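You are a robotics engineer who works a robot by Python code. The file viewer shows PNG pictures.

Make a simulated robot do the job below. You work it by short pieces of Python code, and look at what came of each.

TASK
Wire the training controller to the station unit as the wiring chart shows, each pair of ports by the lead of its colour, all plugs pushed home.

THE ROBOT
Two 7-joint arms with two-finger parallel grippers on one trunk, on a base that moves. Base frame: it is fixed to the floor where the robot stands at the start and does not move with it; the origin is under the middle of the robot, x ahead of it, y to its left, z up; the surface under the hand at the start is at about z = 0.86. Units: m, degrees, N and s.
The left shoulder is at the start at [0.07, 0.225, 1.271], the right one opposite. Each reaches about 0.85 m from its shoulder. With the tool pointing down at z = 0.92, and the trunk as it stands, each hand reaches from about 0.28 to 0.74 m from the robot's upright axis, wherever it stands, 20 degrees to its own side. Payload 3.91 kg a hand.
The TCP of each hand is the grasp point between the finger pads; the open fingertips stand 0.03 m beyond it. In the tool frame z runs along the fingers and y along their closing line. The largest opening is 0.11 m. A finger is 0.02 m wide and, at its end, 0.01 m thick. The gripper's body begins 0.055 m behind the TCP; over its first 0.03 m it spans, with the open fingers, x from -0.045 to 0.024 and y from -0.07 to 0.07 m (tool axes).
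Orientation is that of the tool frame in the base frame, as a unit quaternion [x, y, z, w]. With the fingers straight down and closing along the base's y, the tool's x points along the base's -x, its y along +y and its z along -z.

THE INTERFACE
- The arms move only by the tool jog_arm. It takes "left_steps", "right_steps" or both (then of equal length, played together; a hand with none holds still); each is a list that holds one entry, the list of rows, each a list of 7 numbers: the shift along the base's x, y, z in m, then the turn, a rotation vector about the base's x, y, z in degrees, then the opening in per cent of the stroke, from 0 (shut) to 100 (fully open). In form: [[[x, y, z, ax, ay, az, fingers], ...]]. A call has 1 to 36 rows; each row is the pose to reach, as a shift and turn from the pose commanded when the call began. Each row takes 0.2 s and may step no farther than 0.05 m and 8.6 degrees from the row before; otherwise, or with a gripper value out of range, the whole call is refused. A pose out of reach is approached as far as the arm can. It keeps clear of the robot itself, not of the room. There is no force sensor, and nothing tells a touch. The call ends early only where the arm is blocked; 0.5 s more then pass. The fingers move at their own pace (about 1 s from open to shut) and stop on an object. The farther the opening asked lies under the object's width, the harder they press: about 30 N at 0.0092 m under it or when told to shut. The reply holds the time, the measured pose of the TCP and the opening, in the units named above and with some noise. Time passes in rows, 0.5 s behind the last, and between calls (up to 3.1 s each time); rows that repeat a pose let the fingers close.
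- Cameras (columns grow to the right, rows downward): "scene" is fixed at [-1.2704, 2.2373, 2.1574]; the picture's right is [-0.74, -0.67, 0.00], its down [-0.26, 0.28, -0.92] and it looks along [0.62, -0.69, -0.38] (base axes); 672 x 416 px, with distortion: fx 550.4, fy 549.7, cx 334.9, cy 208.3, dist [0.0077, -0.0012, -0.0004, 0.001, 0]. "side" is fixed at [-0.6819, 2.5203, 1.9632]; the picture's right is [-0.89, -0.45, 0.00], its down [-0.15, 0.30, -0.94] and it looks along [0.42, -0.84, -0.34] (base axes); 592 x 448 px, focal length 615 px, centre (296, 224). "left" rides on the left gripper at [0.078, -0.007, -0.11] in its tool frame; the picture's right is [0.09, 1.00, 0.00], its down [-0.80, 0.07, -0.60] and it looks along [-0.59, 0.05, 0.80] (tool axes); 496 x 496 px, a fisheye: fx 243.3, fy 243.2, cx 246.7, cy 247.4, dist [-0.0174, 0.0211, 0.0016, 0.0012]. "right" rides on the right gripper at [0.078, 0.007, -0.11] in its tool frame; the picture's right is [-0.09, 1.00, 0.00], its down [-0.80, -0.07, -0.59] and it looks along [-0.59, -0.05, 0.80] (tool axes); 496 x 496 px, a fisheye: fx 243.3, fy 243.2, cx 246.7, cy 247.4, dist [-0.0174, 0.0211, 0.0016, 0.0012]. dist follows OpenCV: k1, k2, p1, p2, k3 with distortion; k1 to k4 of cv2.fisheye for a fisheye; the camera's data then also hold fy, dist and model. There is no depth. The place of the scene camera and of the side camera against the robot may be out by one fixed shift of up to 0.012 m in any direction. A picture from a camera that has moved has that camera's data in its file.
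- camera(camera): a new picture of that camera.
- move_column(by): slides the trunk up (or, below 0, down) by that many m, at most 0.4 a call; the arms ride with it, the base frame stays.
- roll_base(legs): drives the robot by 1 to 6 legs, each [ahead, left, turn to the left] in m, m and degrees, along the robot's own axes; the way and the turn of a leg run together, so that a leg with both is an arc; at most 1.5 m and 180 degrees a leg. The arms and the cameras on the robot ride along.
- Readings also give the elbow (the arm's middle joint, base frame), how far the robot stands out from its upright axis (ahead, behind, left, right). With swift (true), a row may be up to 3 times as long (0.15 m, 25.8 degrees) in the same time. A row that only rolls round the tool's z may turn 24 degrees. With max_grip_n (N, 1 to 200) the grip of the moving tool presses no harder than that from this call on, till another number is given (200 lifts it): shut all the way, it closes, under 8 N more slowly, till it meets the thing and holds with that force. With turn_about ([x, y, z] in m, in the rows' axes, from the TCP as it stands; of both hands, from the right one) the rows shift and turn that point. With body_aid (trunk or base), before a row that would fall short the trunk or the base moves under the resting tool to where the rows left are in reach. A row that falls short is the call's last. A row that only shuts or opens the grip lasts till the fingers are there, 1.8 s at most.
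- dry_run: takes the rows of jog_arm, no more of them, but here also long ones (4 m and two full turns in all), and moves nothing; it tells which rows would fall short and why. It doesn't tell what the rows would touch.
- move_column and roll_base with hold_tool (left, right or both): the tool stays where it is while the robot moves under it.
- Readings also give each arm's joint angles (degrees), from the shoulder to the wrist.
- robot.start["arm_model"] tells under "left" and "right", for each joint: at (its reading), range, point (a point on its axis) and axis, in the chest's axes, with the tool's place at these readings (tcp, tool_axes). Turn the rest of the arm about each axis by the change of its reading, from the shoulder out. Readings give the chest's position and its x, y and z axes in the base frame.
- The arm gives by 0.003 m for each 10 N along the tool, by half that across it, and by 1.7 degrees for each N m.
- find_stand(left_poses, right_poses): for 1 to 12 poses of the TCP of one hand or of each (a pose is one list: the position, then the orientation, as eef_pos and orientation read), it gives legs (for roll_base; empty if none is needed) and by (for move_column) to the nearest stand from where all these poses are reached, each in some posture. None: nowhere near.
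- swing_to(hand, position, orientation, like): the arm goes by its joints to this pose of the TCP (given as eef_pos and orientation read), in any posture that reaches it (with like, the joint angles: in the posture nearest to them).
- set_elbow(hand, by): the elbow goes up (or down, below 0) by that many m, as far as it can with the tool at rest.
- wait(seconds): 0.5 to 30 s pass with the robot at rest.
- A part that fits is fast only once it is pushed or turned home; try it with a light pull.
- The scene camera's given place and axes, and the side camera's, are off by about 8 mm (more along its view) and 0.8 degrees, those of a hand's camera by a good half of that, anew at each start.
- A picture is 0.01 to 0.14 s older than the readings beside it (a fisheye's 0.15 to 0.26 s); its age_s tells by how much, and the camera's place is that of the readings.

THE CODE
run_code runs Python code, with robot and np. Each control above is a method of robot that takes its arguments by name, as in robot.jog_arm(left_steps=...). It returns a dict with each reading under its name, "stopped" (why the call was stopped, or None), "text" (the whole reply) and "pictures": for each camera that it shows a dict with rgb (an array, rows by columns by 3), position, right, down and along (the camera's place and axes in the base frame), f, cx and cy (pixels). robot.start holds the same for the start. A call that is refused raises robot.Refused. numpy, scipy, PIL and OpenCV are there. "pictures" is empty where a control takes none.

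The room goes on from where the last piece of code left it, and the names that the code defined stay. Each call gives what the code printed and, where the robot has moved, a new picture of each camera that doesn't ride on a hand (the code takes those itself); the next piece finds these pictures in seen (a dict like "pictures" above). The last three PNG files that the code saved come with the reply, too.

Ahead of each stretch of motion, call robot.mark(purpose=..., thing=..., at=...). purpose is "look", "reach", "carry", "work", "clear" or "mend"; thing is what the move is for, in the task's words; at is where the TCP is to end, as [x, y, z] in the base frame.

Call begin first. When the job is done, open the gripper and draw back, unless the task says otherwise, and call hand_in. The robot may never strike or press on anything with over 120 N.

Request:
begin()

```text
The code runs in /workdir/runs/start0.
time_s: 0.0
left_eef_pos: [0.3648, 0.495, 1.1884]
left_orientation: [0.0, 1.0, -0.001, -0.001]
left_grip_width: 0.1103
left_joint angles: [5.1, 140.2, -15.1, 105.7, -66.0, 45.6, 106.5]
left_elbow: [0.0666, 0.4205, 1.4983]
right_eef_pos: [0.3715, 0.0579, 1.2954]
right_orientation: [0.0, 1.0, -0.001, 0.001]
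right_grip_width: 0.1099
right_joint angles: [148.2, 1.7, -102.3, 87.9, -83.7, 58.3, 172.9]
right_elbow: [0.2319, -0.214, 1.5258]
trunk travel left (down, up): [-0.766, 0.174]
robot x, y, heading: [-0.0004, 0.0015, 0.1]
stands out: [0.417, 0.265, 0.564, 0.281]
chest position: [0.0033, 0.0033, 1.2701]
chest axes: [[1.0, 0.0, -0.0029], [0.0, 1.0, -0.0022], [0.0029, 0.0022, 1.0]]
at 0 s; pictures: scene, side
```

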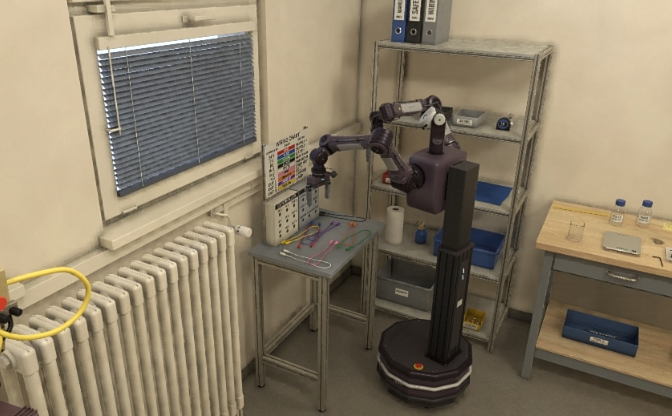

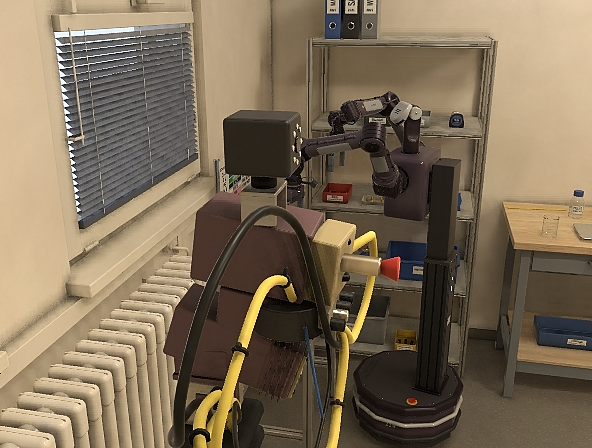

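```python
from PIL import Image
import cv2
def save(p,name,scale=2,crop=None):
    im=Image.fromarray(np.asarray(p['rgb']).astype(np.uint8))
    if crop: im=im.crop(crop)
    im=im.resize((int(im.width*scale),int(im.height*scale)),Image.LANCZOS)
    im.save(name)
print(robot.start.keys())
print(robot.start['arm_model'])
L0=robot.camera(camera='left'); R0=robot.camera(camera='right')
print(L0['text'])
pl=L0['pictures']['left']; pr=R0['pictures']['right']
print({k:v for k,v in pl.items() if k!='rgb'})
print({k:v for k,v in pr.items() if k!='rgb'})
save(pl,'l.png');save(pr,'r.png')
save(robot.start['pictures']['scene'],'s.png',6,(230,110,400,290))
```

```text
dict_keys(['stopped', 'text', 'time_s', 'left_eef_pos', 'left_orientation', 'left_grip_width', 'left_joint angles', 'left_elbow', 'right_eef_pos', 'right_orientation', 'right_grip_width', 'right_joint angles', 'right_elbow', 'trunk travel left (down, up)', 'robot x, y, heading', 'stands out', 'chest position', 'chest axes', 'pictures', 'arm_model'])
{'left': {'at': [5.12, 140.2, -15.05, 105.65, -66.0, 45.59, 106.5], 'range': [[-66.0, 170.0], [-23.0, 147.0], [-147.0, 147.0], [2.0, 144.0], [-84.0, 84.0], [-115.0, 115.0], [-172.0, 172.0]], 'point': [[0.0663, 0.1523, 0.0007], [0.0663, 0.2223, 0.0009], [0.0599, 0.2797, 0.0698], [0.0646, 0.4178, 0.2293], [0.3421, 0.4369, 0.1638], [0.3575, 0.4884, 0.1115], [0.3578, 0.4886, 0.0565]], 'axis': [[0.0, -1.0, -0.0022], [0.9958, -0.0002, 0.0921], [0.0707, -0.6384, -0.7664], [-0.2017, 0.7433, -0.6378], [-0.1954, -0.6686, -0.7175], [-0.9588, 0.284, -0.0035], [-0.0047, -0.0032, 1.0]], 'slides': [False, False, False, False, False, False, False], 'tcp': [0.3584, 0.489, -0.0784], 'tool_axes': [[-1.0, 0.0, -0.0047], [-0.0001, 1.0, 0.0032], [0.0047, 0.0032, -1.0]]}, 'right': {'at': [148.15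, 1.72, -102.33, 87.87, -83.7, 58.29, 172.86], 'range': [[-66.0, 170.0], [-23.0, 147.0], [-147.0, 147.0], [2.0, 144.0], [-84.0, 84.0], [-115.0, 115.0], [-172.0, 172.0]], 'point': [[0.0663, -0.1577, 0.0], [0.0663, -0.2277, -0.0001], [0.1136, -0.2306, 0.0764], [0.2277, -0.2178, 0.2534], [0.2998, 0.0587, 0.2552], [0.3633, 0.0509, 0.2161], [0.3636, 0.0511, 0.1611]], 'axis': [[0.0, -1.0, -0.0022], [0.851, 0.0011, -0.5252], [0.525, -0.0318, 0.8505], [-0.828, 0.2123, 0.519], [0.5173, -0.0681, 0.8531], [0.1243, 0.9922, 0.0039], [0.0049, 0.0033, -1.0]], 'slides': [False, False, False, False, False, False, False], 'tcp': [0.3642, 0.0515, 0.0261], 'tool_axes': [[-1.0, 0.0, -0.0049], [0.0, 1.0, 0.0033], [0.0049, 0.0033, -1.0]]}}
taken
{'position': array([0.2881, 0.4879, 1.2988]), 'right': array([-8.760e-02,  9.961e-01, -8.000e-04]), 'down': array([0.803 , 0.0711, 0.5918]), 'along': array([ 0.5896,  0.0513, -0.806 ]), 'f': 243.3, 'cx': 246.7, 'cy': 247.4, 'fy': 243.2, 'dist': array([-0.0174,  0.0211,  0.0016,  0.0012]), 'model': 'fisheye', 'age_s': 0.217}
{'position': array([0.2936, 0.0647, 1.4048]), 'right': array([ 0.0884,  0.9961, -0.0014]), 'down': array([ 0.802 , -0.0702,  0.5932]), 'along': array([ 0.5908, -0.0535, -0.8051]), 'f': 243.3, 'cx': 246.7, 'cy': 247.4, 'fy': 243.2, 'dist': array([-0.0174,  0.0211,  0.0016,  0.0012]), 'model': 'fisheye', 'age_s': 0.181}
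at 0 s; pictures: l.png, r.png, s.png
```

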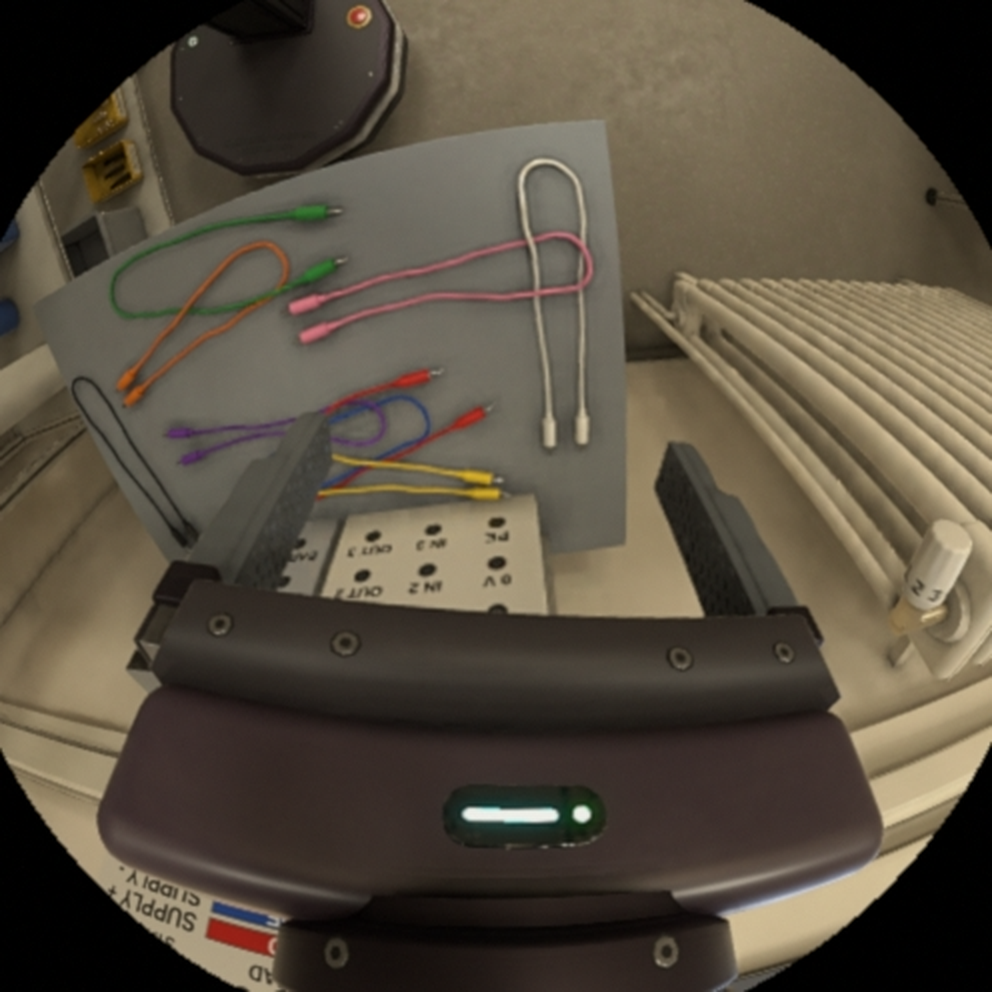

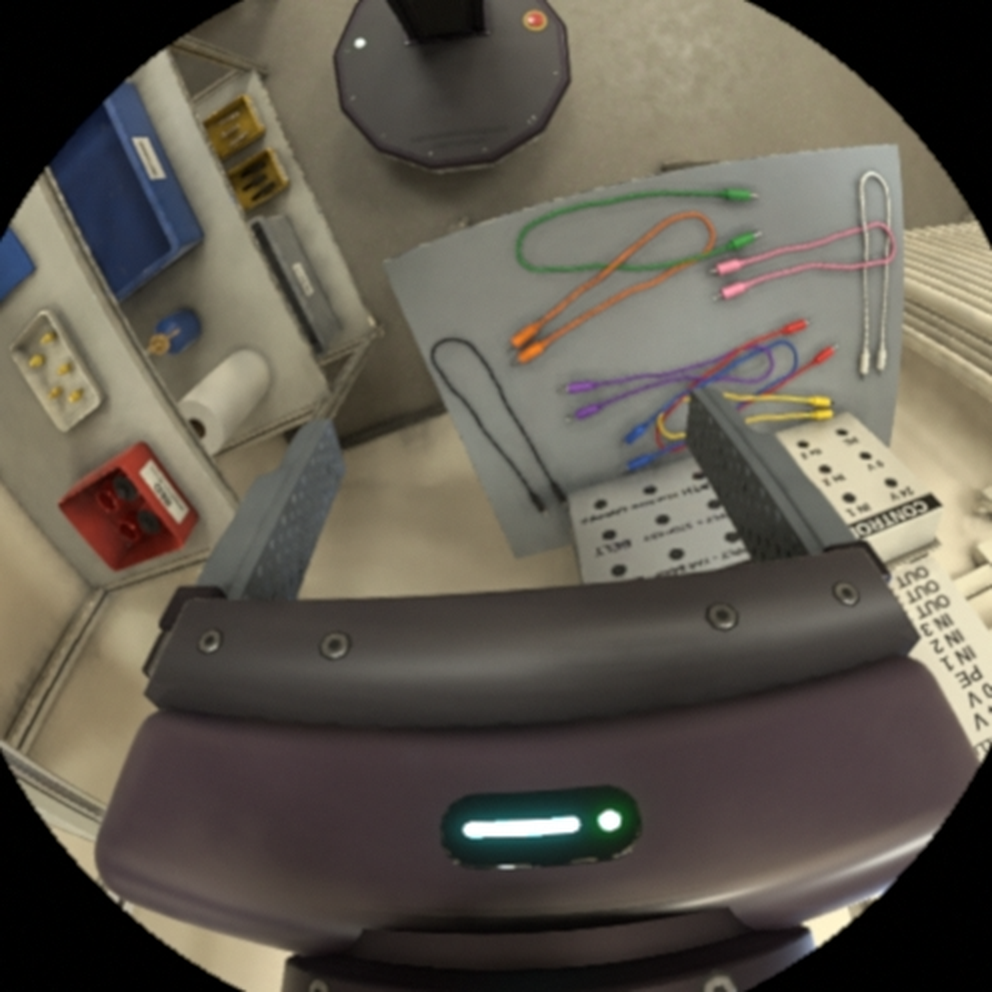

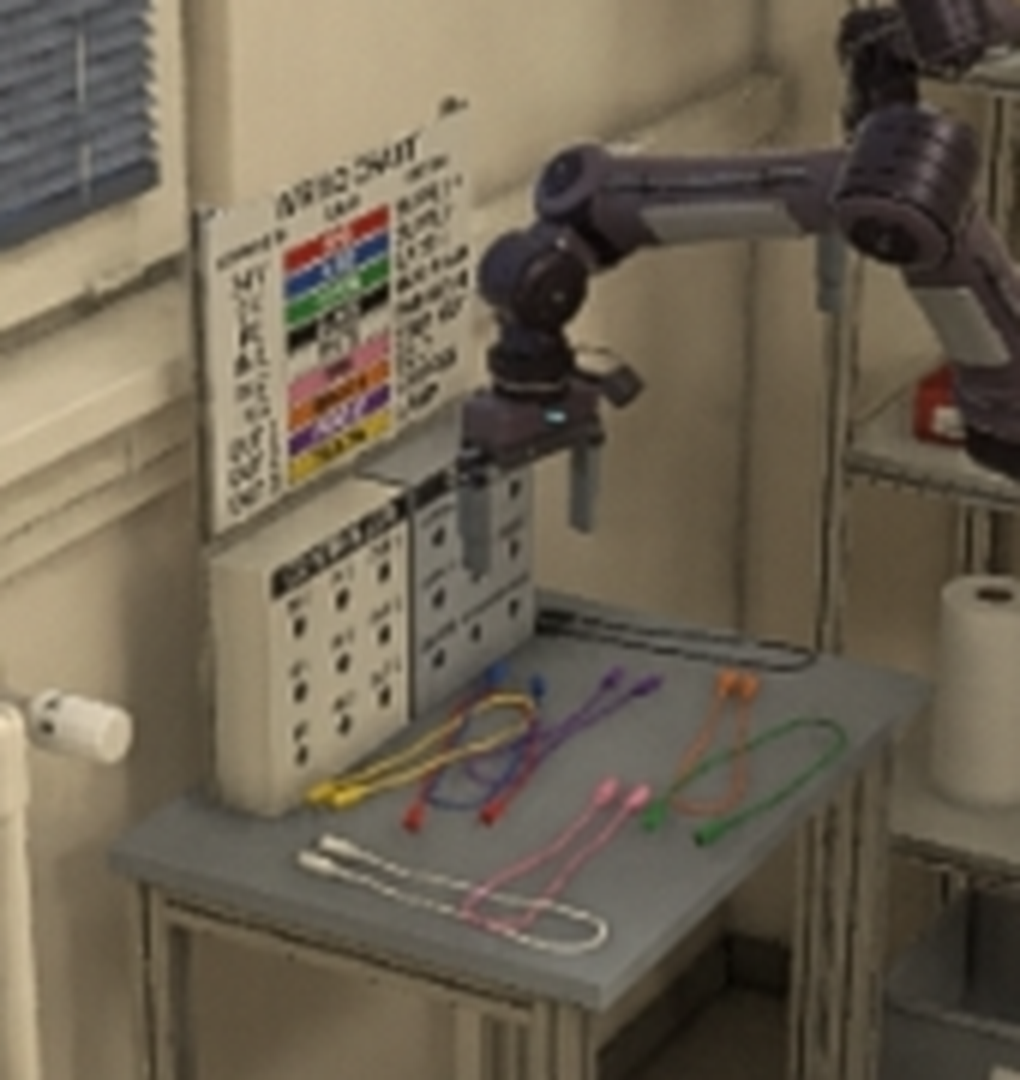

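```python
from scipy.spatial.transform import Rotation as Rot
def camR(p): 
    return np.array([p['right'],p['down'],p['along']],float)
def proj(p,P):
    P=np.asarray(P,float); sh=P.shape[:-1]
    Q=(P.reshape(-1,3)-p['position'])@camR(p).T
    if p.get('model')=='fisheye':
        r=np.hypot(Q[:,0],Q[:,1]); th=np.arctan2(r,Q[:,2]); k=p['dist']
        td=th*(1+k[0]*th**2+k[1]*th**4+k[2]*th**6+k[3]*th**8)
        s=td/np.maximum(r,1e-12)
        uv=np.c_[p['f']*Q[:,0]*s+p['cx'],p['fy']*Q[:,1]*s+p['cy']]
    else:
        x=Q[:,0]/Q[:,2];y=Q[:,1]/Q[:,2]
        if 'dist' in p and p['dist'] is not None:
            k1,k2,p1,p2,k3=p['dist']; r2=x*x+y*y; c=1+k1*r2+k2*r2**2+k3*r2**3
            x,y=x*c+2*p1*x*y+p2*(r2+2*x*x), y*c+p1*(r2+2*y*y)+2*p2*x*y
        uv=np.c_[p['f']*x+p['cx'],p.get('fy',p['f'])*y+p['cy']]
    return uv.reshape(sh+(2,))
def ray(p,u,v):
    x=(u-p['cx'])/p['f']; y=(v-p['cy'])/p.get('fy',p['f'])
    if p.get('model')=='fisheye':
        td=np.hypot(x,y); th=td; k=p['dist']
        for _ in range(20):
            th=td/(1+k[0]*th**2+k[1]*th**4+k[2]*th**6+k[3]*th**8)
        d=np.array([x/max(td,1e-12)*np.sin(th),y/max(td,1e-12)*np.sin(th),np.cos(th)])
    else:
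        d=np.array([x,y,1.]);d/=np.linalg.norm(d)
    d=camR(p).T@d
    return d/np.linalg.norm(d)
def onplane(p,u,v,z=0.86,n=(0,0,1),o=None):
    d=ray(p,u,v); n=np.array(n,float); o=np.array([0,0,z]) if o is None else np.array(o)
    t=((o-p['position'])@n)/(d@n); return p['position']+t*d
def tri(obs):
    A=np.zeros((3,3));b=np.zeros(3)
    for p,u,v in obs:
        d=ray(p,u,v);M=np.eye(3)-np.outer(d,d);A+=M;b+=M@p['position']
    X=np.linalg.solve(A,b)
    return X,[np.round(proj(p,X)-[u,v],1) for p,u,v in obs]
def rect(p,o,ex,ey,W,H,res):
    # o = 3D point at the picture's top left, ex to the right, ey downward
    uu,vv=np.meshgrid(np.arange(W),np.arange(H))
    P=np.array(o)+uu[...,None]*res*np.array(ex)+vv[...,None]*res*np.array(ey)
    m=proj(p,P).astype(np.float32)
    return cv2.remap(np.asarray(p['rgb']).astype(np.uint8),m[...,0],m[...,1],cv2.INTER_CUBIC)
def top(p,z=0.865,x1=0.8,x0=0.25,y1=0.65,y0=-0.15,res=0.0007,grid=0.05):
    W=int((y1-y0)/res);H=int((x1-x0)/res)
    im=rect(p,[x1,y1,z],[0,-1,0],[-1,0,0],W,H,res)
    if grid:
      for x in np.arange(np.ceil(x0/grid)*grid,x1,grid):
        v=int(round((x1-x)/res)); cv2.line(im,(0,v),(12,v),(0,255,255),1); cv2.putText(im,'%.2f'%x,(14,v+4),0,0.4,(0,255,255),1)
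        for y in np.arange(np.ceil(y0/grid)*grid,y1,grid):
            u=int(round((y1-y)/res)); cv2.circle(im,(u,v),1,(0,255,255),-1)
      for y in np.arange(np.ceil(y0/grid)*grid,y1,grid):
        u=int(round((y1-y)/res)); cv2.line(im,(u,0),(u,12),(0,255,255),1); cv2.putText(im,'%.2f'%y,(u-14,24),0,0.4,(0,255,255),1)
    return im
ps=robot.start['pictures']['scene']
Image.fromarray(top(pl)).save('l.png');Image.fromarray(top(pr)).save('r.png')
for n,a,b in [('corner',(605,121),(897,145)),('greenA',(310,213),(740,195)),('redA',(412,379),(795,327)),('whiteA',(549,432),(865,362)),('PE',(497,522),(842,433)),('0V',(497,563),(865,456)),('IN3',(433,529),(803,444)),('IN2',(428,570),(825,469)),('24V',(498,610),(891,483))]:
    print(n,tri([(pl,a[0]/2-.25,a[1]/2-.25),(pr,b[0]/2-.25,b[1]/2-.25)]))
```

```text
corner (array([0.2055772 , 0.57395735, 0.86252366]), [array([ 0.7, -4.8]), array([-0.6,  3.3])])
greenA (array([0.30469392, 0.33265436, 0.88035058]), [array([-0.2, -3.9]), array([0.1, 3. ])])
redA (array([0.45903212, 0.42644125, 0.88200531]), [array([-0.2, -3.6]), array([0.4, 2.7])])
whiteA (array([0.50159688, 0.55897042, 0.88536492]), [array([-0.3, -3.8]), array([0.6, 2.6])])
PE (array([0.59104122, 0.51675132, 0.92086042]), [array([-0.3, -2.5]), array([0.5, 1.8])])
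0V (array([0.59070637, 0.51637968, 0.97984222]), [array([-0.4, -2.7]), array([0.6, 1.9])])
IN3 (array([0.60747381, 0.45278446, 0.91912209]), [array([-0.3, -2.5]), array([0.5, 1.9])])
IN2 (array([0.60807653, 0.45375343, 0.9779836 ]), [array([-0.3, -2.5]), array([0.6, 1.9])])
24V (array([0.58995837, 0.51708816, 1.03823752]), [array([-0.3, -2. ]), array([0.5, 1.3])])
at 0 s; pictures: l.png, r.png
```

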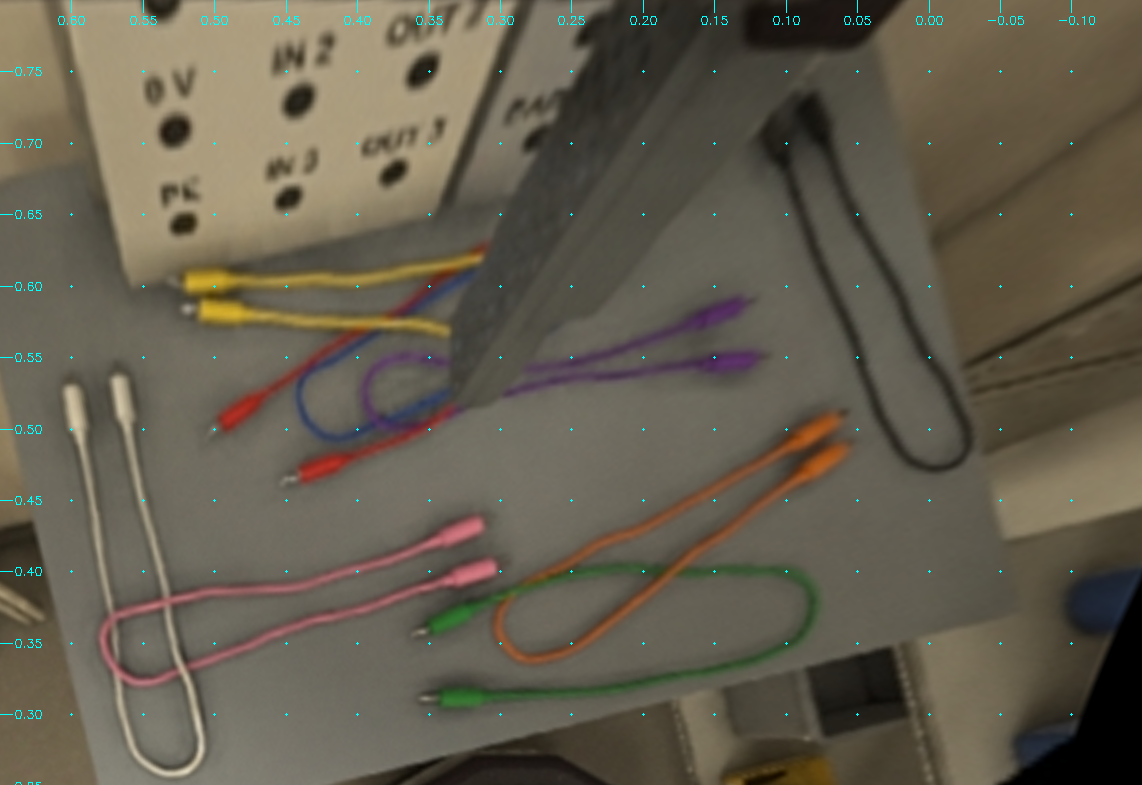

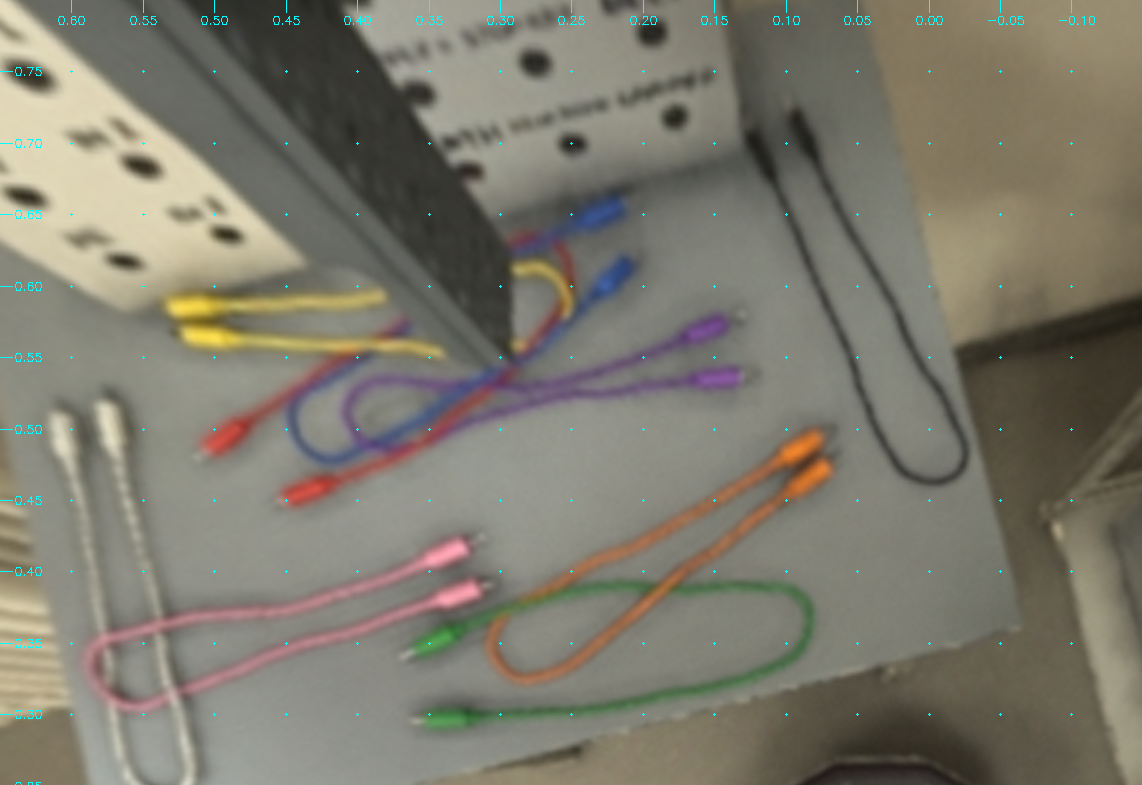

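```python
from scipy.optimize import least_squares
AM=robot.start['arm_model']
def fk_chest(hand,q,full=False):
    m=AM[hand]; R=np.eye(3); t=np.zeros(3); pts=[];axs=[]
    for i in range(7):
        a=np.array(m['axis'][i]);a=a/np.linalg.norm(a);p=np.array(m['point'][i])
        pts.append(R@p+t);axs.append(R@a)
        Ri=Rot.from_rotvec(a*np.radians(q[i]-m['at'][i])).as_matrix()
        t=t+R@(p-Ri@p); R=R@Ri
    P=R@np.array(m['tcp'])+t; RR=R@np.array(m['tool_axes']).T
    return (P,RR,np.array(pts),np.array(axs)) if full else (P,RR)
# sign check with the zero posture
for h in ['left','right']:
    P,RR,pts,axs=fk_chest(h,np.zeros(7),True); print(h,np.round(P,3),'\n',np.round(RR,2),'\n',np.round(np.c_[pts,axs],3))
def toolR(yaw,tilt,lean=0):
    # camera on top; yaw = heading of the plug's pin, tilt = fingers from straight down toward the pin
    t=np.radians(tilt); z=np.array([np.sin(t),0,-np.cos(t)]); x=np.array([np.cos(t),0,np.sin(t)]); y=np.cross(z,x)
    return Rot.from_euler('z',yaw,degrees=True).as_matrix()@Rot.from_euler('x',lean,degrees=True).as_matrix()@np.c_[x,y,z]
def ik(hand,P,R,chestP,chestR,q0,iters=80):
    Pc=chestR.T@(np.array(P)-chestP); Rc=chestR.T@R
    rg=np.array(AM[hand]['range']); q=np.clip(np.array(q0,float),rg[:,0],rg[:,1])
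    for it in range(iters):
        p,r,pts,axs=fk_chest(hand,q,True)
        e=np.r_[Pc-p,0.2*Rot.from_matrix(Rc@r.T).as_rotvec()]
        J=np.r_[np.cross(axs,p-pts).T,0.2*axs.T]
        mid=rg.mean(1);half=(rg[:,1]-rg[:,0])/2; s=(q-mid)/half
        Ji=J.T@np.linalg.inv(J@J.T+1e-4*np.eye(6))
        dq=Ji@e+(np.eye(7)-Ji@J)@(-0.15*s**5)*(it<iters-10)
        dq=np.degrees(dq); dq*=min(1,20/max(np.abs(dq).max(),1e-9))
        q=np.clip(q+dq,rg[:,0],rg[:,1])
    p,r,pts,axs=fk_chest(hand,q,True)
    err=np.linalg.norm(np.r_[Pc-p,0.2*Rot.from_matrix(Rc@r.T).as_rotvec()])
    return q,err,np.min(np.minimum(q-rg[:,0],rg[:,1]-q)),chestR@pts[3]+chestP
print(tri([(ps,376,42),(robot.start['pictures']['side'],309,39)]))
print(tri([(ps,552,46),(robot.start['pictures']['side'],495,41)]))
print(tri([(ps,245,232),(pl,945/2,545/2)]))
save(robot.start['pictures']['scene'],'s.png',3,(160,20,560,416))
```

```text
left [ 0.069  0.224 -0.849] 
 [[-1.  0.  0.]
 [ 0.  1.  0.]
 [-0.  0. -1.]] 
 [[ 0.066  0.152  0.001  0.    -1.    -0.002]
 [ 0.066  0.222  0.001  1.    -0.     0.003]
 [ 0.067  0.222 -0.089 -0.003 -0.002  1.   ]
 [ 0.087  0.223 -0.299 -0.    -1.    -0.002]
 [ 0.068  0.224 -0.584  1.    -0.     0.003]
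 [ 0.068  0.224 -0.659 -0.    -1.    -0.002]
 [ 0.068  0.224 -0.714 -0.003 -0.002  1.   ]]
right [ 0.069 -0.226 -0.85 ] 
 [[-1.  0.  0.]
 [ 0.  1.  0.]
 [-0.  0. -1.]] 
 [[ 0.066 -0.158  0.     0.    -1.    -0.002]
 [ 0.066 -0.228 -0.    -1.    -0.    -0.003]
 [ 0.067 -0.228 -0.09   0.003  0.002 -1.   ]
 [ 0.087 -0.227 -0.3   -0.    -1.    -0.002]
 [ 0.068 -0.226 -0.585 -1.     0.    -0.003]
 [ 0.068 -0.226 -0.66  -0.    -1.    -0.002]
 [ 0.068 -0.226 -0.715  0.003  0.002 -1.   ]]
(array([ 0.65838184, -0.26128433,  1.8259396 ]), [array([0.8, 3.7]), array([-0.9, -4.5])])
(array([-0.1233135 , -0.76224621,  1.81590259]), [array([1.1, 4.4]), array([-0.7, -5.2])])
(array([0.4633309 , 0.87022604, 1.12321075]), [array([3.1, 4.7]), array([ 3.1, 14.9])])
at 0 s; pictures: s.png
```

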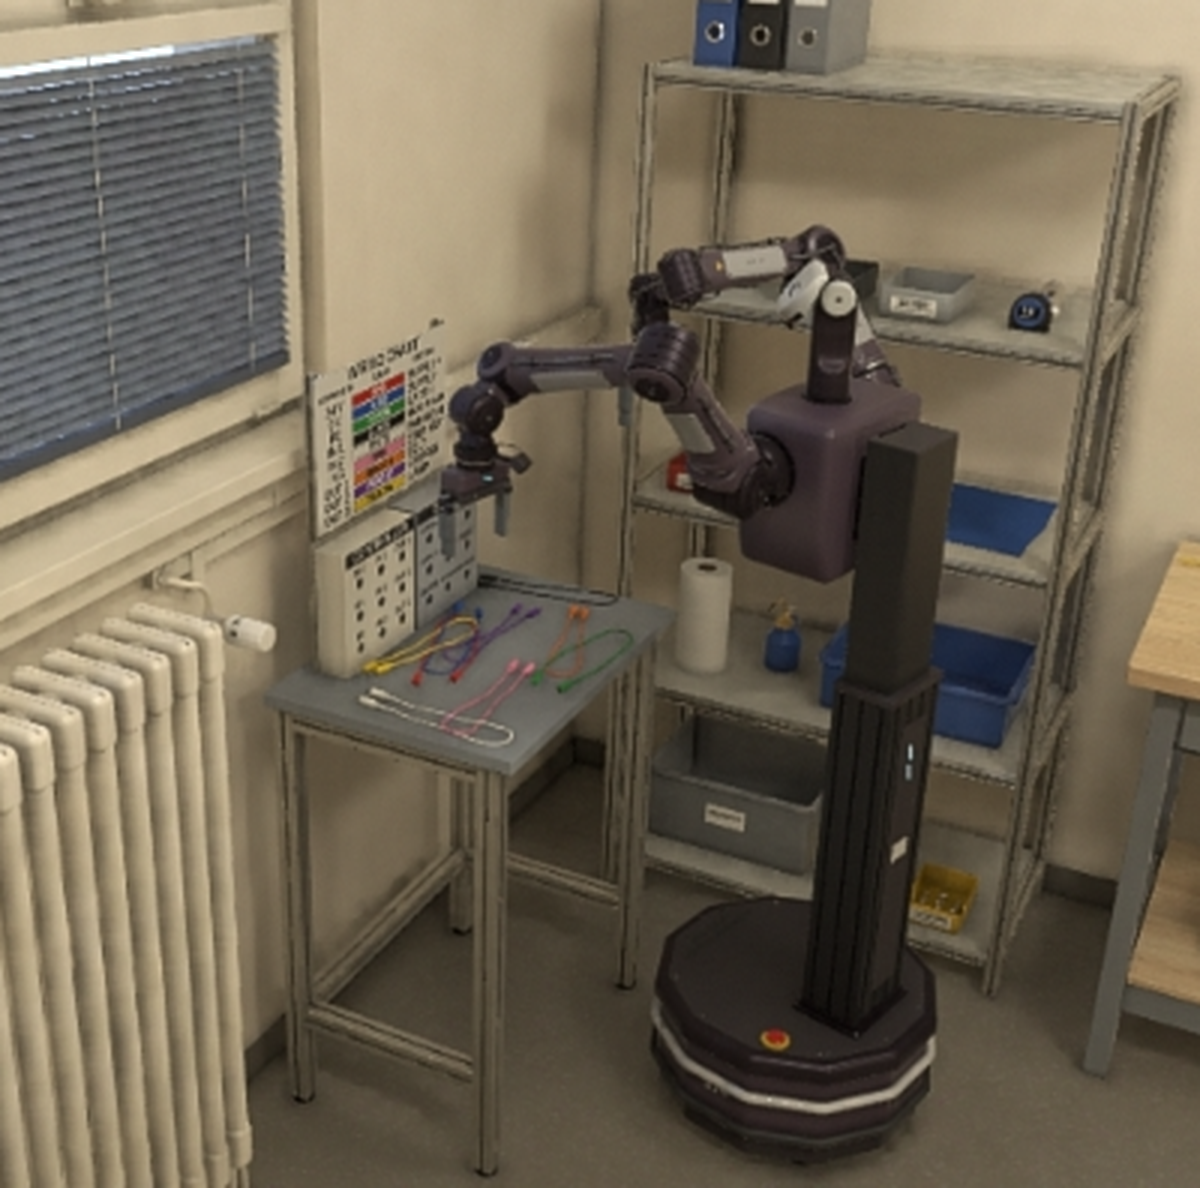

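```python
import time
psi=13.5
plugs={'whiteA':(0.51,0.57,7),'pinkA':(0.42,0.33,-70),'greenA':(0.36,0.34,118),'greenB':(0.305,0.333,90),'orangeA':(0.495,0.085,-60),'purpleB':(0.543,0.143,-86),'blueB':(0.612,0.218,-45),'redA':(0.503,0.487,124),'redB':(0.465,0.43,108),'yelB':(0.573,0.5,60),'blackA':(0.70,0.11,25)}
tg={k:(np.array([v[0],v[1],0.868]),v[2]) for k,v in plugs.items()}
for nm,xy in [('L',(0.585,0.515)),('M',(0.63,0.345)),('R',(0.665,0.175))]:
    for z in (0.91,1.03): tg['port%s%.2f'%(nm,z)]=(np.array([xy[0],xy[1],z]),psi)
rng=np.random.default_rng(0)
def evalstand(bx,by,hd,cz,hand,tilt=45):
    cR=Rot.from_euler('z',hd,degrees=True).as_matrix(); cP=np.array([bx,by,cz])
    seeds=[[20,60,-60,90,0,0,-100],[5,100,-60,100,-30,30,-90]] if hand=='left' else [[20,60,-60,90,0,0,100],[20,60,60,90,0,0,-100],[20,60,60,90,0,0,100],[20,60,-60,90,0,0,-100]]
    for k,(P,yaw) in tg.items():
        R=toolR(yaw,tilt); best=None
        for s in seeds:
            r=ik(hand,P-0.02*R[:,2],R,cP,cR,s,50)
            sc=r[2]-r[1]*5000
            if best is None or sc>best[0]: best=(sc,r)
        r=best[1]; print('%-10s'%k,np.round(r[0]).astype(int),'err %.3f margin %.0f'%(r[1],r[2]),np.round(r[3],2))
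t0=time.time()
for h in ['left','right']:
    print(h,'centred'); evalstand(-0.045,0.185,13.5,1.27,h)
print('left as is'); evalstand(0,0,0,1.27,'left')
print(time.time()-t0)
```

```text
left centred
whiteA     [  35   51  -55   91  -24  -35 -101] err 0.000 margin 53 [0.04 0.66 1.11]
pinkA      [  62   45  -88   92  -38   10 -133] err 0.000 margin 39 [0.12 0.66 1.17]
greenA     [  34   -3  -58   69    7 -115  -39] err 0.085 margin 0 [0.15 0.43 1.03]
greenB     [  30   10  -74   94    5 -115  -47] err 0.076 margin 0 [0.11 0.48 1.02]
orangeA    [  61    4  -89   69  -33  -10 -117] err 0.000 margin 27 [0.22 0.48 1.13]
purpleB    [  76   -8 -114   36  -30   41 -125] err 0.000 margin 15 [0.26 0.43 1.19]
blueB      [  66    7  -87   51  -32   -2 -115] err 0.000 margin 30 [0.23 0.5  1.15]
redA       [  59  -10  -43   19    0 -106  -47] err 0.011 margin 9 [0.23 0.41 1.13]
redB       [  47   -2  -61   50   17 -115  -65] err 0.003 margin 0 [0.19 0.44 1.07]
yelB       [ 56  12 -66  54 -43 -77 -45] err 0.000 margin 35 [0.2  0.52 1.11]
blackA     [ 57 -17 -71  24   0 -62 -99] err 0.221 margin 6 [0.22 0.37 1.12]
portL0.91  [ 48  36 -58  81 -31 -47 -93] err 0.000 margin 53 [0.12 0.62 1.11]
portL1.03  [ 59  36 -52  87 -58 -50 -76] err 0.000 margin 26 [0.15 0.63 1.15]
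portM0.91  [ 58  12 -71  66 -29 -55 -84] err 0.000 margin 35 [0.21 0.52 1.12]
portM1.03  [ 60   9 -51  73 -50 -67 -82] err 0.000 margin 32 [0.22 0.51 1.13]
portR0.91  [  61  -23  -68   24  -10  -52 -102] err 0.031 margin 0 [0.23 0.34 1.15]
portR1.03  [ 69 -19 -60  41 -29 -66 -92] err 0.000 margin 4 [0.25 0.37 1.18]
right centred
whiteA     [  50  -23  -58   10   31  -52 -134] err 0.298 margin 0 [0.25 0.16 1.11]
pinkA      [  45  -20  -70   43   15 -115  -58] err 0.011 margin 0 [0.24 0.14 1.08]
greenA     [  70   29  -99   88  -41   18 -137] err 0.000 margin 35 [ 0.35 -0.09  1.18]
greenB     [  20   32  -51  110  -50  -28 -139] err 0.000 margin 33 [ 0.21 -0.14  1.03]
orangeA    [  34   28  -64   91   13 -112  -73] err 0.000 margin 3 [ 0.26 -0.1   1.05]
purpleB    [  64  -11  -32    8  -74 -105   15] err 0.000 margin 6 [0.32 0.11 1.16]
blueB      [ 49   3 -64  53   7 -92 -82] err 0.000 margin 23 [0.3  0.04 1.08]
redA       [  68  -21 -140    2    0   71 -104] err 0.029 margin 0 [0.29 0.16 1.15]
redB       [  74    8 -103   55  -35   27 -130] err 0.000 margin 31 [0.36 0.02 1.18]
yelB       [  65   -7  -85   36  -29   -9 -110] err 0.000 margin 16 [0.32 0.1  1.15]
blackA     [  52   42  -67   70  -27  -22 -102] err 0.000 margin 57 [ 0.3  -0.16  1.13]
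portL0.91  [  61  -23  -66   22   -7  -52 -106] err 0.050 margin 0 [0.27 0.17 1.15]
portL1.03  [ 69 -20 -60  39 -28 -66 -93] err 0.000 margin 3 [0.3  0.16 1.18]
portM0.91  [ 55  11 -67  66 -26 -57 -91] err 0.000 margin 34 [ 0.32 -0.    1.11]
portM1.03  [ 60   9 -51  73 -50 -68 -83] err 0.000 margin 32 [0.34 0.01 1.13]
portR0.91  [ 50  36 -61  81 -32 -47 -91] err 0.000 margin 52 [ 0.31 -0.13  1.11]
portR1.03  [  40   22  -23   88  -52  -67 -104] err 0.000 margin 32 [ 0.29 -0.08  1.07]
left as is
whiteA     [ 15  87 -53  86  -7  -3 -87] err 0.000 margin 58 [0.09 0.52 1.24]
pinkA      [  37   84  -70   96  -35   31 -146] err 0.000 margin 26 [0.1  0.52 1.24]
greenA     [  97   20 -143   93  -84   10   94] err 0.000 margin 0 [0.35 0.32 1.29]
greenB     [  10   58  -61  123   27 -115  -60] err 0.017 margin 0 [0.11 0.47 1.1 ]
orangeA    [  37   53  -62  103  -37   -9 -127] err 0.000 margin 41 [0.19 0.45 1.12]
purpleB    [  73   47 -101   76  -38   32 -141] err 0.000 margin 31 [0.28 0.43 1.21]
blueB      [  53   56  -74   82  -31    4 -119] err 0.000 margin 53 [0.22 0.46 1.16]
redA       [  34   30  -22   59   -6 -111  -55] err 0.000 margin 4 [0.23 0.36 1.06]
redB       [  19   35  -26   85   -1 -114  -62] err 0.000 margin 1 [0.16 0.39 1.04]
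yelB       [ 29  52 -37  80 -36 -68 -58] err 0.000 margin 47 [0.17 0.45 1.11]
blackA     [ 56  14 -71  60 -27 -65 -70] err 0.000 margin 37 [0.31 0.28 1.11]
portL0.91  [ 22  75 -40  87 -27 -21 -87] err 0.000 margin 57 [0.11 0.51 1.19]
portL1.03  [ 36  84 -39  95 -44 -19 -77] err 0.000 margin 40 [0.11 0.52 1.24]
portM0.91  [ 34  56 -46  93 -32 -45 -85] err 0.000 margin 51 [0.18 0.46 1.13]
portM1.03  [ 53  61 -49  99 -59 -43 -64] err 0.000 margin 25 [0.2  0.48 1.19]
portR0.91  [ 45  33 -57  85 -30 -62 -84] err 0.000 margin 53 [0.26 0.37 1.1 ]
portR1.03  [ 44  24 -30  90 -61 -76 -79] err 0.000 margin 23 [0.27 0.33 1.08]
5.109880685806274
at 0 s; pictures: none, as the robot has not moved
```

```python
N=np.array([np.cos(np.radians(psi)),np.sin(np.radians(psi)),0]);T=np.array([-N[1],N[0],0]);Z=np.array([0,0,1.])
def W(n,t,z): return n*N+t*T+z*Z
def NT(P): P=np.asarray(P); return np.stack([P@N,P@T,P@Z],-1)
for nm,uv in [('chartTL',(263,145)),('chartTR',(308,125)),('chartBL',(265,199))]:
    print(nm,NT(onplane(ps,*uv,n=N,o=0.79*N)))
for nm,uv in [('panel TL',(275,205)),('panel BL',(276,246)),('panel BR',(319,216))]:
    print(nm,NT(onplane(ps,*uv,n=N,o=0.705*N)))
for nm,uv in [('tab FL',(330,275)),('tab BL',(248,252)),('tab FR',(385,223)),('box back left',(266,243))]:
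    print(nm,NT(onplane(ps,*uv,z=0.86)))
for k,v in plugs.items(): print(k,np.round(NT([v[0],v[1],0]),3),v[2]-psi)
b=W(0.06,0.19,0)
for h in ['left','right']:
    print(h,'centred'); evalstand(b[0],b[1],13.5,1.27,h)
```

```text
chartTL [0.79       0.40633859 1.43619705]
chartTR [ 0.79       -0.00933488  1.44287821]
chartBL [0.79       0.4129022  1.16240042]
panel TL [0.705      0.45107125 1.160486  ]
panel BL [0.705      0.45829819 0.94376999]
panel BR [0.705      0.03135151 0.94396818]
tab FL [0.40163061 0.45590448 0.86      ]
tab BL [0.89115681 0.44619071 0.86      ]
tab FR [ 0.41543143 -0.22997517  0.86      ]
box back left [0.87023911 0.31465819 0.86      ]
whiteA [0.629 0.435 0.   ] -6.5
pinkA [0.485 0.223 0.   ] -83.5
greenA [0.429 0.247 0.   ] 104.5
greenB [0.374 0.253 0.   ] 76.5
orangeA [ 0.501 -0.033  0.   ] -73.5
purpleB [0.561 0.012 0.   ] -99.5
blueB [0.646 0.069 0.   ] -58.5
redA [0.603 0.356 0.   ] 110.5
redB [0.553 0.31  0.   ] 94.5
yelB [0.674 0.352 0.   ] 46.5
blackA [ 0.706 -0.056  0.   ] 11.5
left centred
whiteA     [ 27  59 -53 104 -20 -38 -99] err 0.000 margin 40 [0.05 0.69 1.13]
pinkA      [  54   52  -83  105  -38    3 -133] err 0.000 margin 39 [0.13 0.69 1.15]
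greenA     [  23   -3  -53   82   -6 -115  -25] err 0.115 margin 0 [0.16 0.43 1.  ]
greenB     [  22   11  -74  102   -3 -115  -37] err 0.101 margin 0 [0.13 0.49 1.  ]
orangeA    [  56    9  -87   82  -33  -20 -116] err 0.000 margin 32 [0.26 0.51 1.1 ]
purpleB    [  71    4  -98   58  -40   21 -133] err 0.000 margin 27 [0.3  0.5  1.17]
blueB      [  60   15  -83   71  -32  -13 -114] err 0.000 margin 38 [0.26 0.55 1.13]
redA       [  64  -12  -22    5  -68 -111   18] err 0.000 margin 3 [0.31 0.43 1.16]
redB       [  38    5  -60   70   10 -115  -55] err 0.043 margin 0 [0.21 0.49 1.04]
yelB       [ 46  18 -58  72 -49 -88 -41] err 0.000 margin 27 [0.22 0.56 1.08]
blackA     [ 62 -23 -82   3 -20 -56 -73] err 0.304 margin 0 [0.29 0.35 1.15]
portL0.91  [ 43  43 -58  96 -32 -52 -88] err 0.000 margin 48 [0.14 0.66 1.11]
portL1.03  [ 58  44 -55 101 -65 -50 -62] err 0.000 margin 19 [0.18 0.67 1.16]
portM0.91  [ 53  18 -71  81 -32 -64 -79] err 0.000 margin 41 [0.24 0.56 1.1 ]
portM1.03  [ 47   9 -42  89 -52 -80 -86] err 0.000 margin 32 [0.24 0.52 1.08]
portR0.91  [ 55 -13 -73  51 -14 -66 -93] err 0.000 margin 10 [0.28 0.4  1.11]
portR1.03  [ 59 -14 -59  61 -31 -79 -89] err 0.000 margin 9 [0.29 0.41 1.13]
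right centred
whiteA     [ 51 -23 -81  31  -4 -68 -90] err 0.122 margin 0 [0.31 0.17 1.1 ]
pinkA      [  38  -13  -72   61   10 -115  -49] err 0.053 margin 0 [0.29 0.12 1.05]
greenA     [  63   35  -94  100  -42    8 -137] err 0.000 margin 35 [ 0.39 -0.11  1.15]
greenB     [   9   34  -49  119  -47  -34 -143] err 0.000 margin 25 [ 0.22 -0.15  1.02]
orangeA    [  96   -1 -140   93  -83   -7   77] err 0.000 margin 1 [0.42 0.08 1.29]
purpleB    [  37   11  -55   71    9 -115  -55] err 0.042 margin 0 [ 0.33 -0.    1.04]
blueB      [  44   11  -69   71   14 -101  -83] err 0.000 margin 14 [0.35 0.01 1.06]
redA       [  77  -11 -124   33  -24   53 -126] err 0.000 margin 12 [0.39 0.13 1.2 ]
redB       [  70   17  -97   73  -38   15 -129] err 0.000 margin 40 [ 0.41 -0.01  1.17]
yelB       [  59    4  -82   60  -28  -23 -108] err 0.000 margin 27 [0.39 0.05 1.12]
blackA     [  44   51  -64   86  -25  -28 -100] err 0.000 margin 58 [ 0.33 -0.19  1.13]
portL0.91  [ 55 -15 -73  50 -14 -66 -94] err 0.000 margin 8 [0.34 0.14 1.11]
portL1.03  [ 60 -14 -59  60 -31 -78 -90] err 0.000 margin 9 [0.36 0.14 1.14]
portM0.91  [ 48  17 -66  82 -24 -66 -91] err 0.000 margin 40 [ 0.36 -0.02  1.08]
portM1.03  [ 47   9 -42  89 -52 -80 -86] err 0.000 margin 32 [0.36 0.01 1.08]
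portR0.91  [ 42  43 -58  96 -32 -52 -88] err 0.000 margin 48 [ 0.34 -0.16  1.11]
portR1.03  [  28   17  -11  103  -59  -76 -106] err 0.000 margin 25 [ 0.3  -0.05  1.02]
at 0 s; pictures: none, as the robot has not moved
```

```python
LOG=[]
S={}
def upd(r):
    for k,v in r.items():
        if k not in('pictures','text'): S[k]=v
    return r
def pose(h,r=None):
    r=S if r is None else r
    return np.array(r[h+'_eef_pos'],float),Rot.from_quat(r[h+'_orientation']).as_matrix()
def shot(h,tag=''):
    r=robot.camera(camera=h); p=dict(r['pictures'][h]); p['hand']=h;p['tag']=tag;p['keys']=list(r.keys()); p['S']=dict(S)
    LOG.append(p); p['id']=len(LOG)-1
    return p
upd(robot.start)
for p,h in((pl,'left'),(pr,'right')):
    p['hand']=h;p['tag']='start';p['S']=dict(S);LOG.append(p);p['id']=len(LOG)-1
robot.mark(purpose='reach',thing='the leads in front of the controller and the station unit',at=[0.25,0.76,1.19])
r=upd(robot.roll_base(legs=[[0.038,0.191,13.5]]))
print(r['text'])
a=shot('left','stand');b=shot('right','stand');print(a['keys'])
save(a,'l.png');save(b,'r.png')
```

```text
time_s: 1.6
left_eef_pos: [0.2536, 0.7652, 1.187]
left_orientation: [-0.118, 0.993, -0.004, -0.001]
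left_grip_width: 0.1103
left_joint angles: [5.4, 140.4, -14.7, 106.1, -66.2, 45.7, 106.9]
left_elbow: [-0.0185, 0.6207, 1.4987]
right_eef_pos: [0.3628, 0.3426, 1.295]
right_orientation: [-0.118, 0.993, -0.004, -0.001]
right_grip_width: 0.1099
right_joint angles: [148.2, 2.3, -102.3, 88.4, -83.8, 58.3, 172.8]
right_elbow: [0.2939, 0.0385, 1.5223]
trunk travel left (down, up): [-0.766, 0.174]
robot x, y, heading: [0.0156, 0.1954, 13.5]
stands out: [0.417, 0.265, 0.568, 0.275]
chest position: [0.0179, 0.2072, 1.2703]
chest axes: [[0.9722, 0.2343, -0.0035], [-0.2343, 0.9721, -0.0078], [0.0016, 0.0084, 1.0]]
['stopped', 'text', 'taken', 'pictures']
at 2 s; pictures: scene, side, l.png, r.png
```

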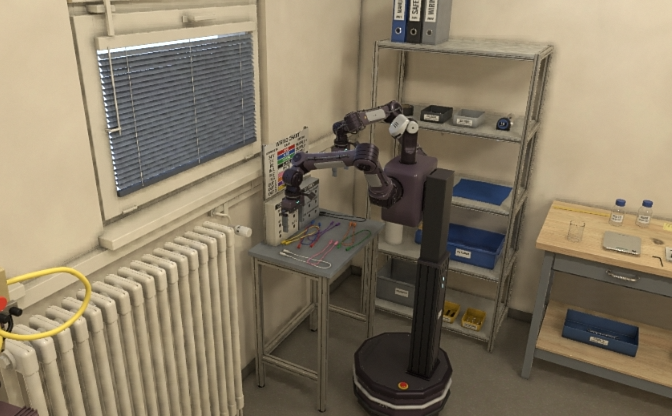

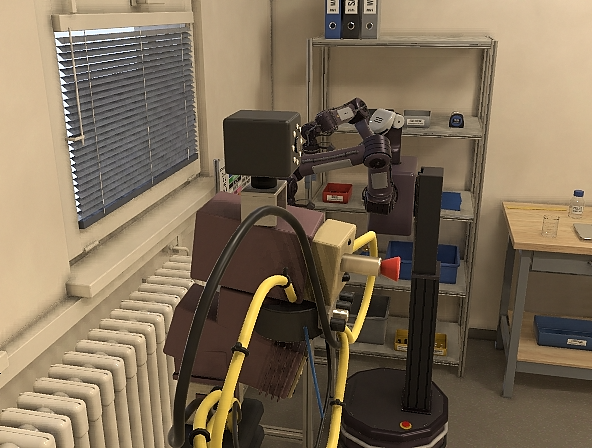

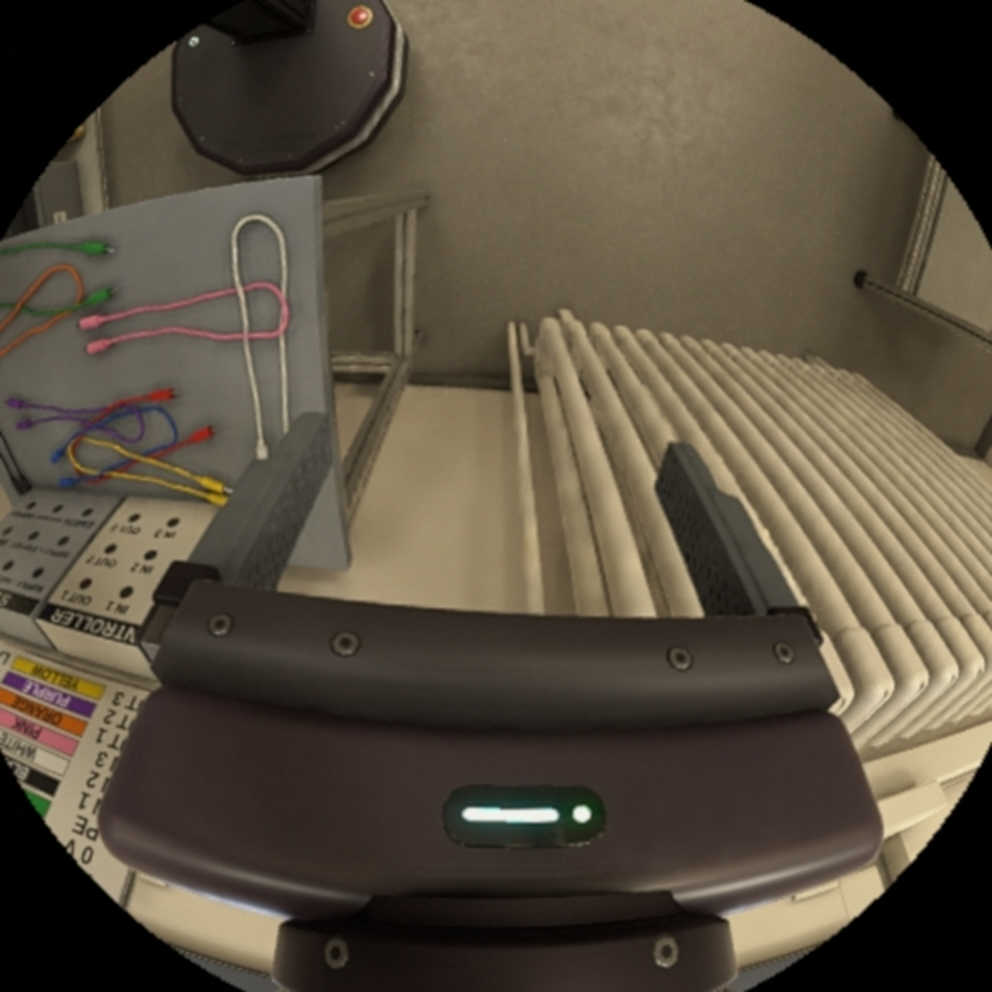

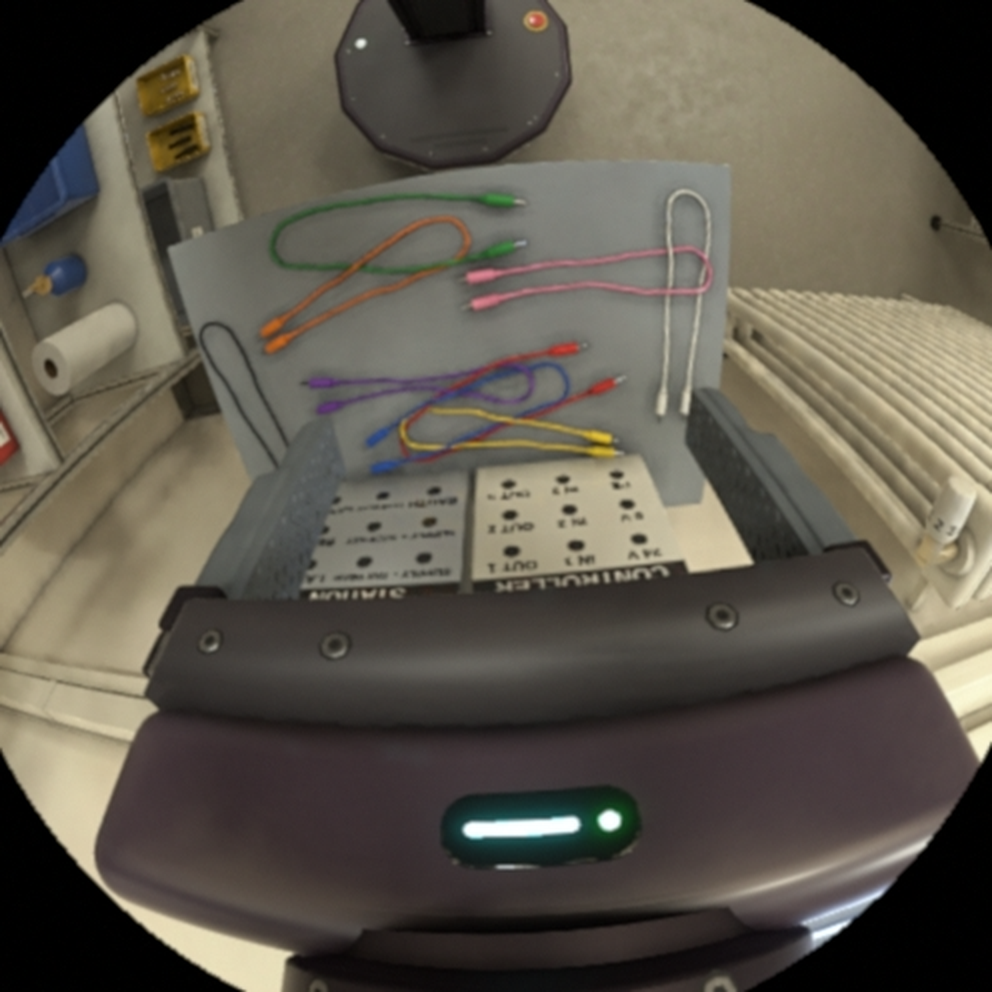

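```python
def chest(): return np.array(S['chest position']),np.array(S['chest axes']).T
def Rn(yaw,tilt,lean=0): return toolR(psi+yaw,tilt,lean)
def tryik(h,P,R,seed=None):
    cP,cR=chest(); seed=seed if seed is not None else [40,45,-60,95,-30,-30,-100]
    q,e,m,el=ik(h,P,R,cP,cR,seed,80); print(h,np.round(q).astype(int),'err %.4f margin %.0f'%(e,m),'elbow',np.round(NT(el),2)); return q
def jpath(h,q1):
    cP,cR=chest();q0=np.array(S[h+'_joint angles'])
    for s in np.linspace(0,1,8):
        p,r,pts,_=fk_chest(h,q0+s*(q1-q0),True); print(np.round(NT(cR@p+cP),2),np.round(NT(cR@r[:,2]),2),np.round(NT(cR@pts[3]+cP),2))
PL=W(0.54,0.40,1.17);RL=Rn(-25,88)
ql=tryik('left',PL,RL);jpath('left',ql)
PR=W(0.53,0.06,1.10);RR_=Rn(15,60)
qr=tryik('right',PR,RR_);jpath('right',qr)
def campose(h,P,R):
    s=-1 if h=='left' else 1
    ax=np.array([[-s*0.0876,0.9961,0.0],[-0.803,-s*0.0711,-0.5918],[-0.5896,-s*0.0513,0.806]])
    p=dict(pl); p['position']=P+R@np.array([0.078,s*0.007,-0.11]); p['right'],p['down'],p['along']=ax@R.T
    return p
for h,P,R in(('left',PL,RL),('right',PR,RR_)):
    c=campose(h,P,R)
    print(np.round(proj(c,[W(.79,.40,1.38),W(.79,-.02,1.38),W(.79,.40,1.1),W(.79,-.02,1.1),W(.70,.40,.9),W(.70,-.02,.9),W(.6,.2,.86)])))
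```

```text
left [  20   97  -51  141   29  -17 -109] err 0.0000 margin 3 elbow [0.14 0.72 1.29]
[0.42 0.68 1.19] [ 0. -0. -1.] [0.13 0.62 1.5 ]
[0.45 0.67 1.14] [ 0.14 -0.06 -0.99] [0.12 0.64 1.47]
[0.48 0.64 1.09] [ 0.3  -0.15 -0.94] [0.12 0.66 1.45]
[0.51 0.58 1.07] [ 0.47 -0.28 -0.84] [0.12 0.68 1.42]
[0.53 0.52 1.07] [ 0.62 -0.4  -0.68] [0.12 0.7  1.39]
[0.54 0.47 1.09] [ 0.75 -0.48 -0.47] [0.12 0.71 1.36]
[0.54 0.42 1.13] [ 0.84 -0.49 -0.24] [0.13 0.72 1.32]
[0.54 0.4  1.17] [ 0.91 -0.42 -0.03] [0.14 0.72 1.29]
right [ 43  65 -48 142 -47 -54 -69] err 0.0000 margin 2 elbow [ 0.24 -0.3   1.18]
[0.43 0.25 1.3 ] [ 0. -0. -1.] [ 0.29 -0.02  1.52]
[0.45 0.25 1.25] [ 0.01  0.15 -0.99] [ 0.35 -0.07  1.47]
[0.47 0.26 1.21] [ 0.05  0.35 -0.94] [ 0.39 -0.11  1.41]
[0.49 0.26 1.18] [ 0.15  0.53 -0.83] [ 0.4  -0.16  1.34]
[0.52 0.24 1.16] [ 0.31  0.64 -0.71] [ 0.38 -0.2   1.27]
[0.54 0.19 1.14] [ 0.51  0.61 -0.6 ] [ 0.34 -0.24  1.22]
[0.54 0.13 1.12] [ 0.71  0.46 -0.54] [ 0.29 -0.27  1.19]
[0.53 0.06 1.1 ] [ 0.84  0.22 -0.5 ] [ 0.24 -0.3   1.18]
[[177.  -7.]
 [388.  56.]
 [174. 185.]
 [361. 172.]
 [195. 312.]
 [360. 260.]
 [313. 332.]]
[[   3.  -86.]
 [ 405. -224.]
 [  87.   78.]
 [ 355.   67.]
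 [ 111.  183.]
 [ 328.  209.]
 [ 186.  252.]]
at 2 s; pictures: none, as the robot has not moved
```

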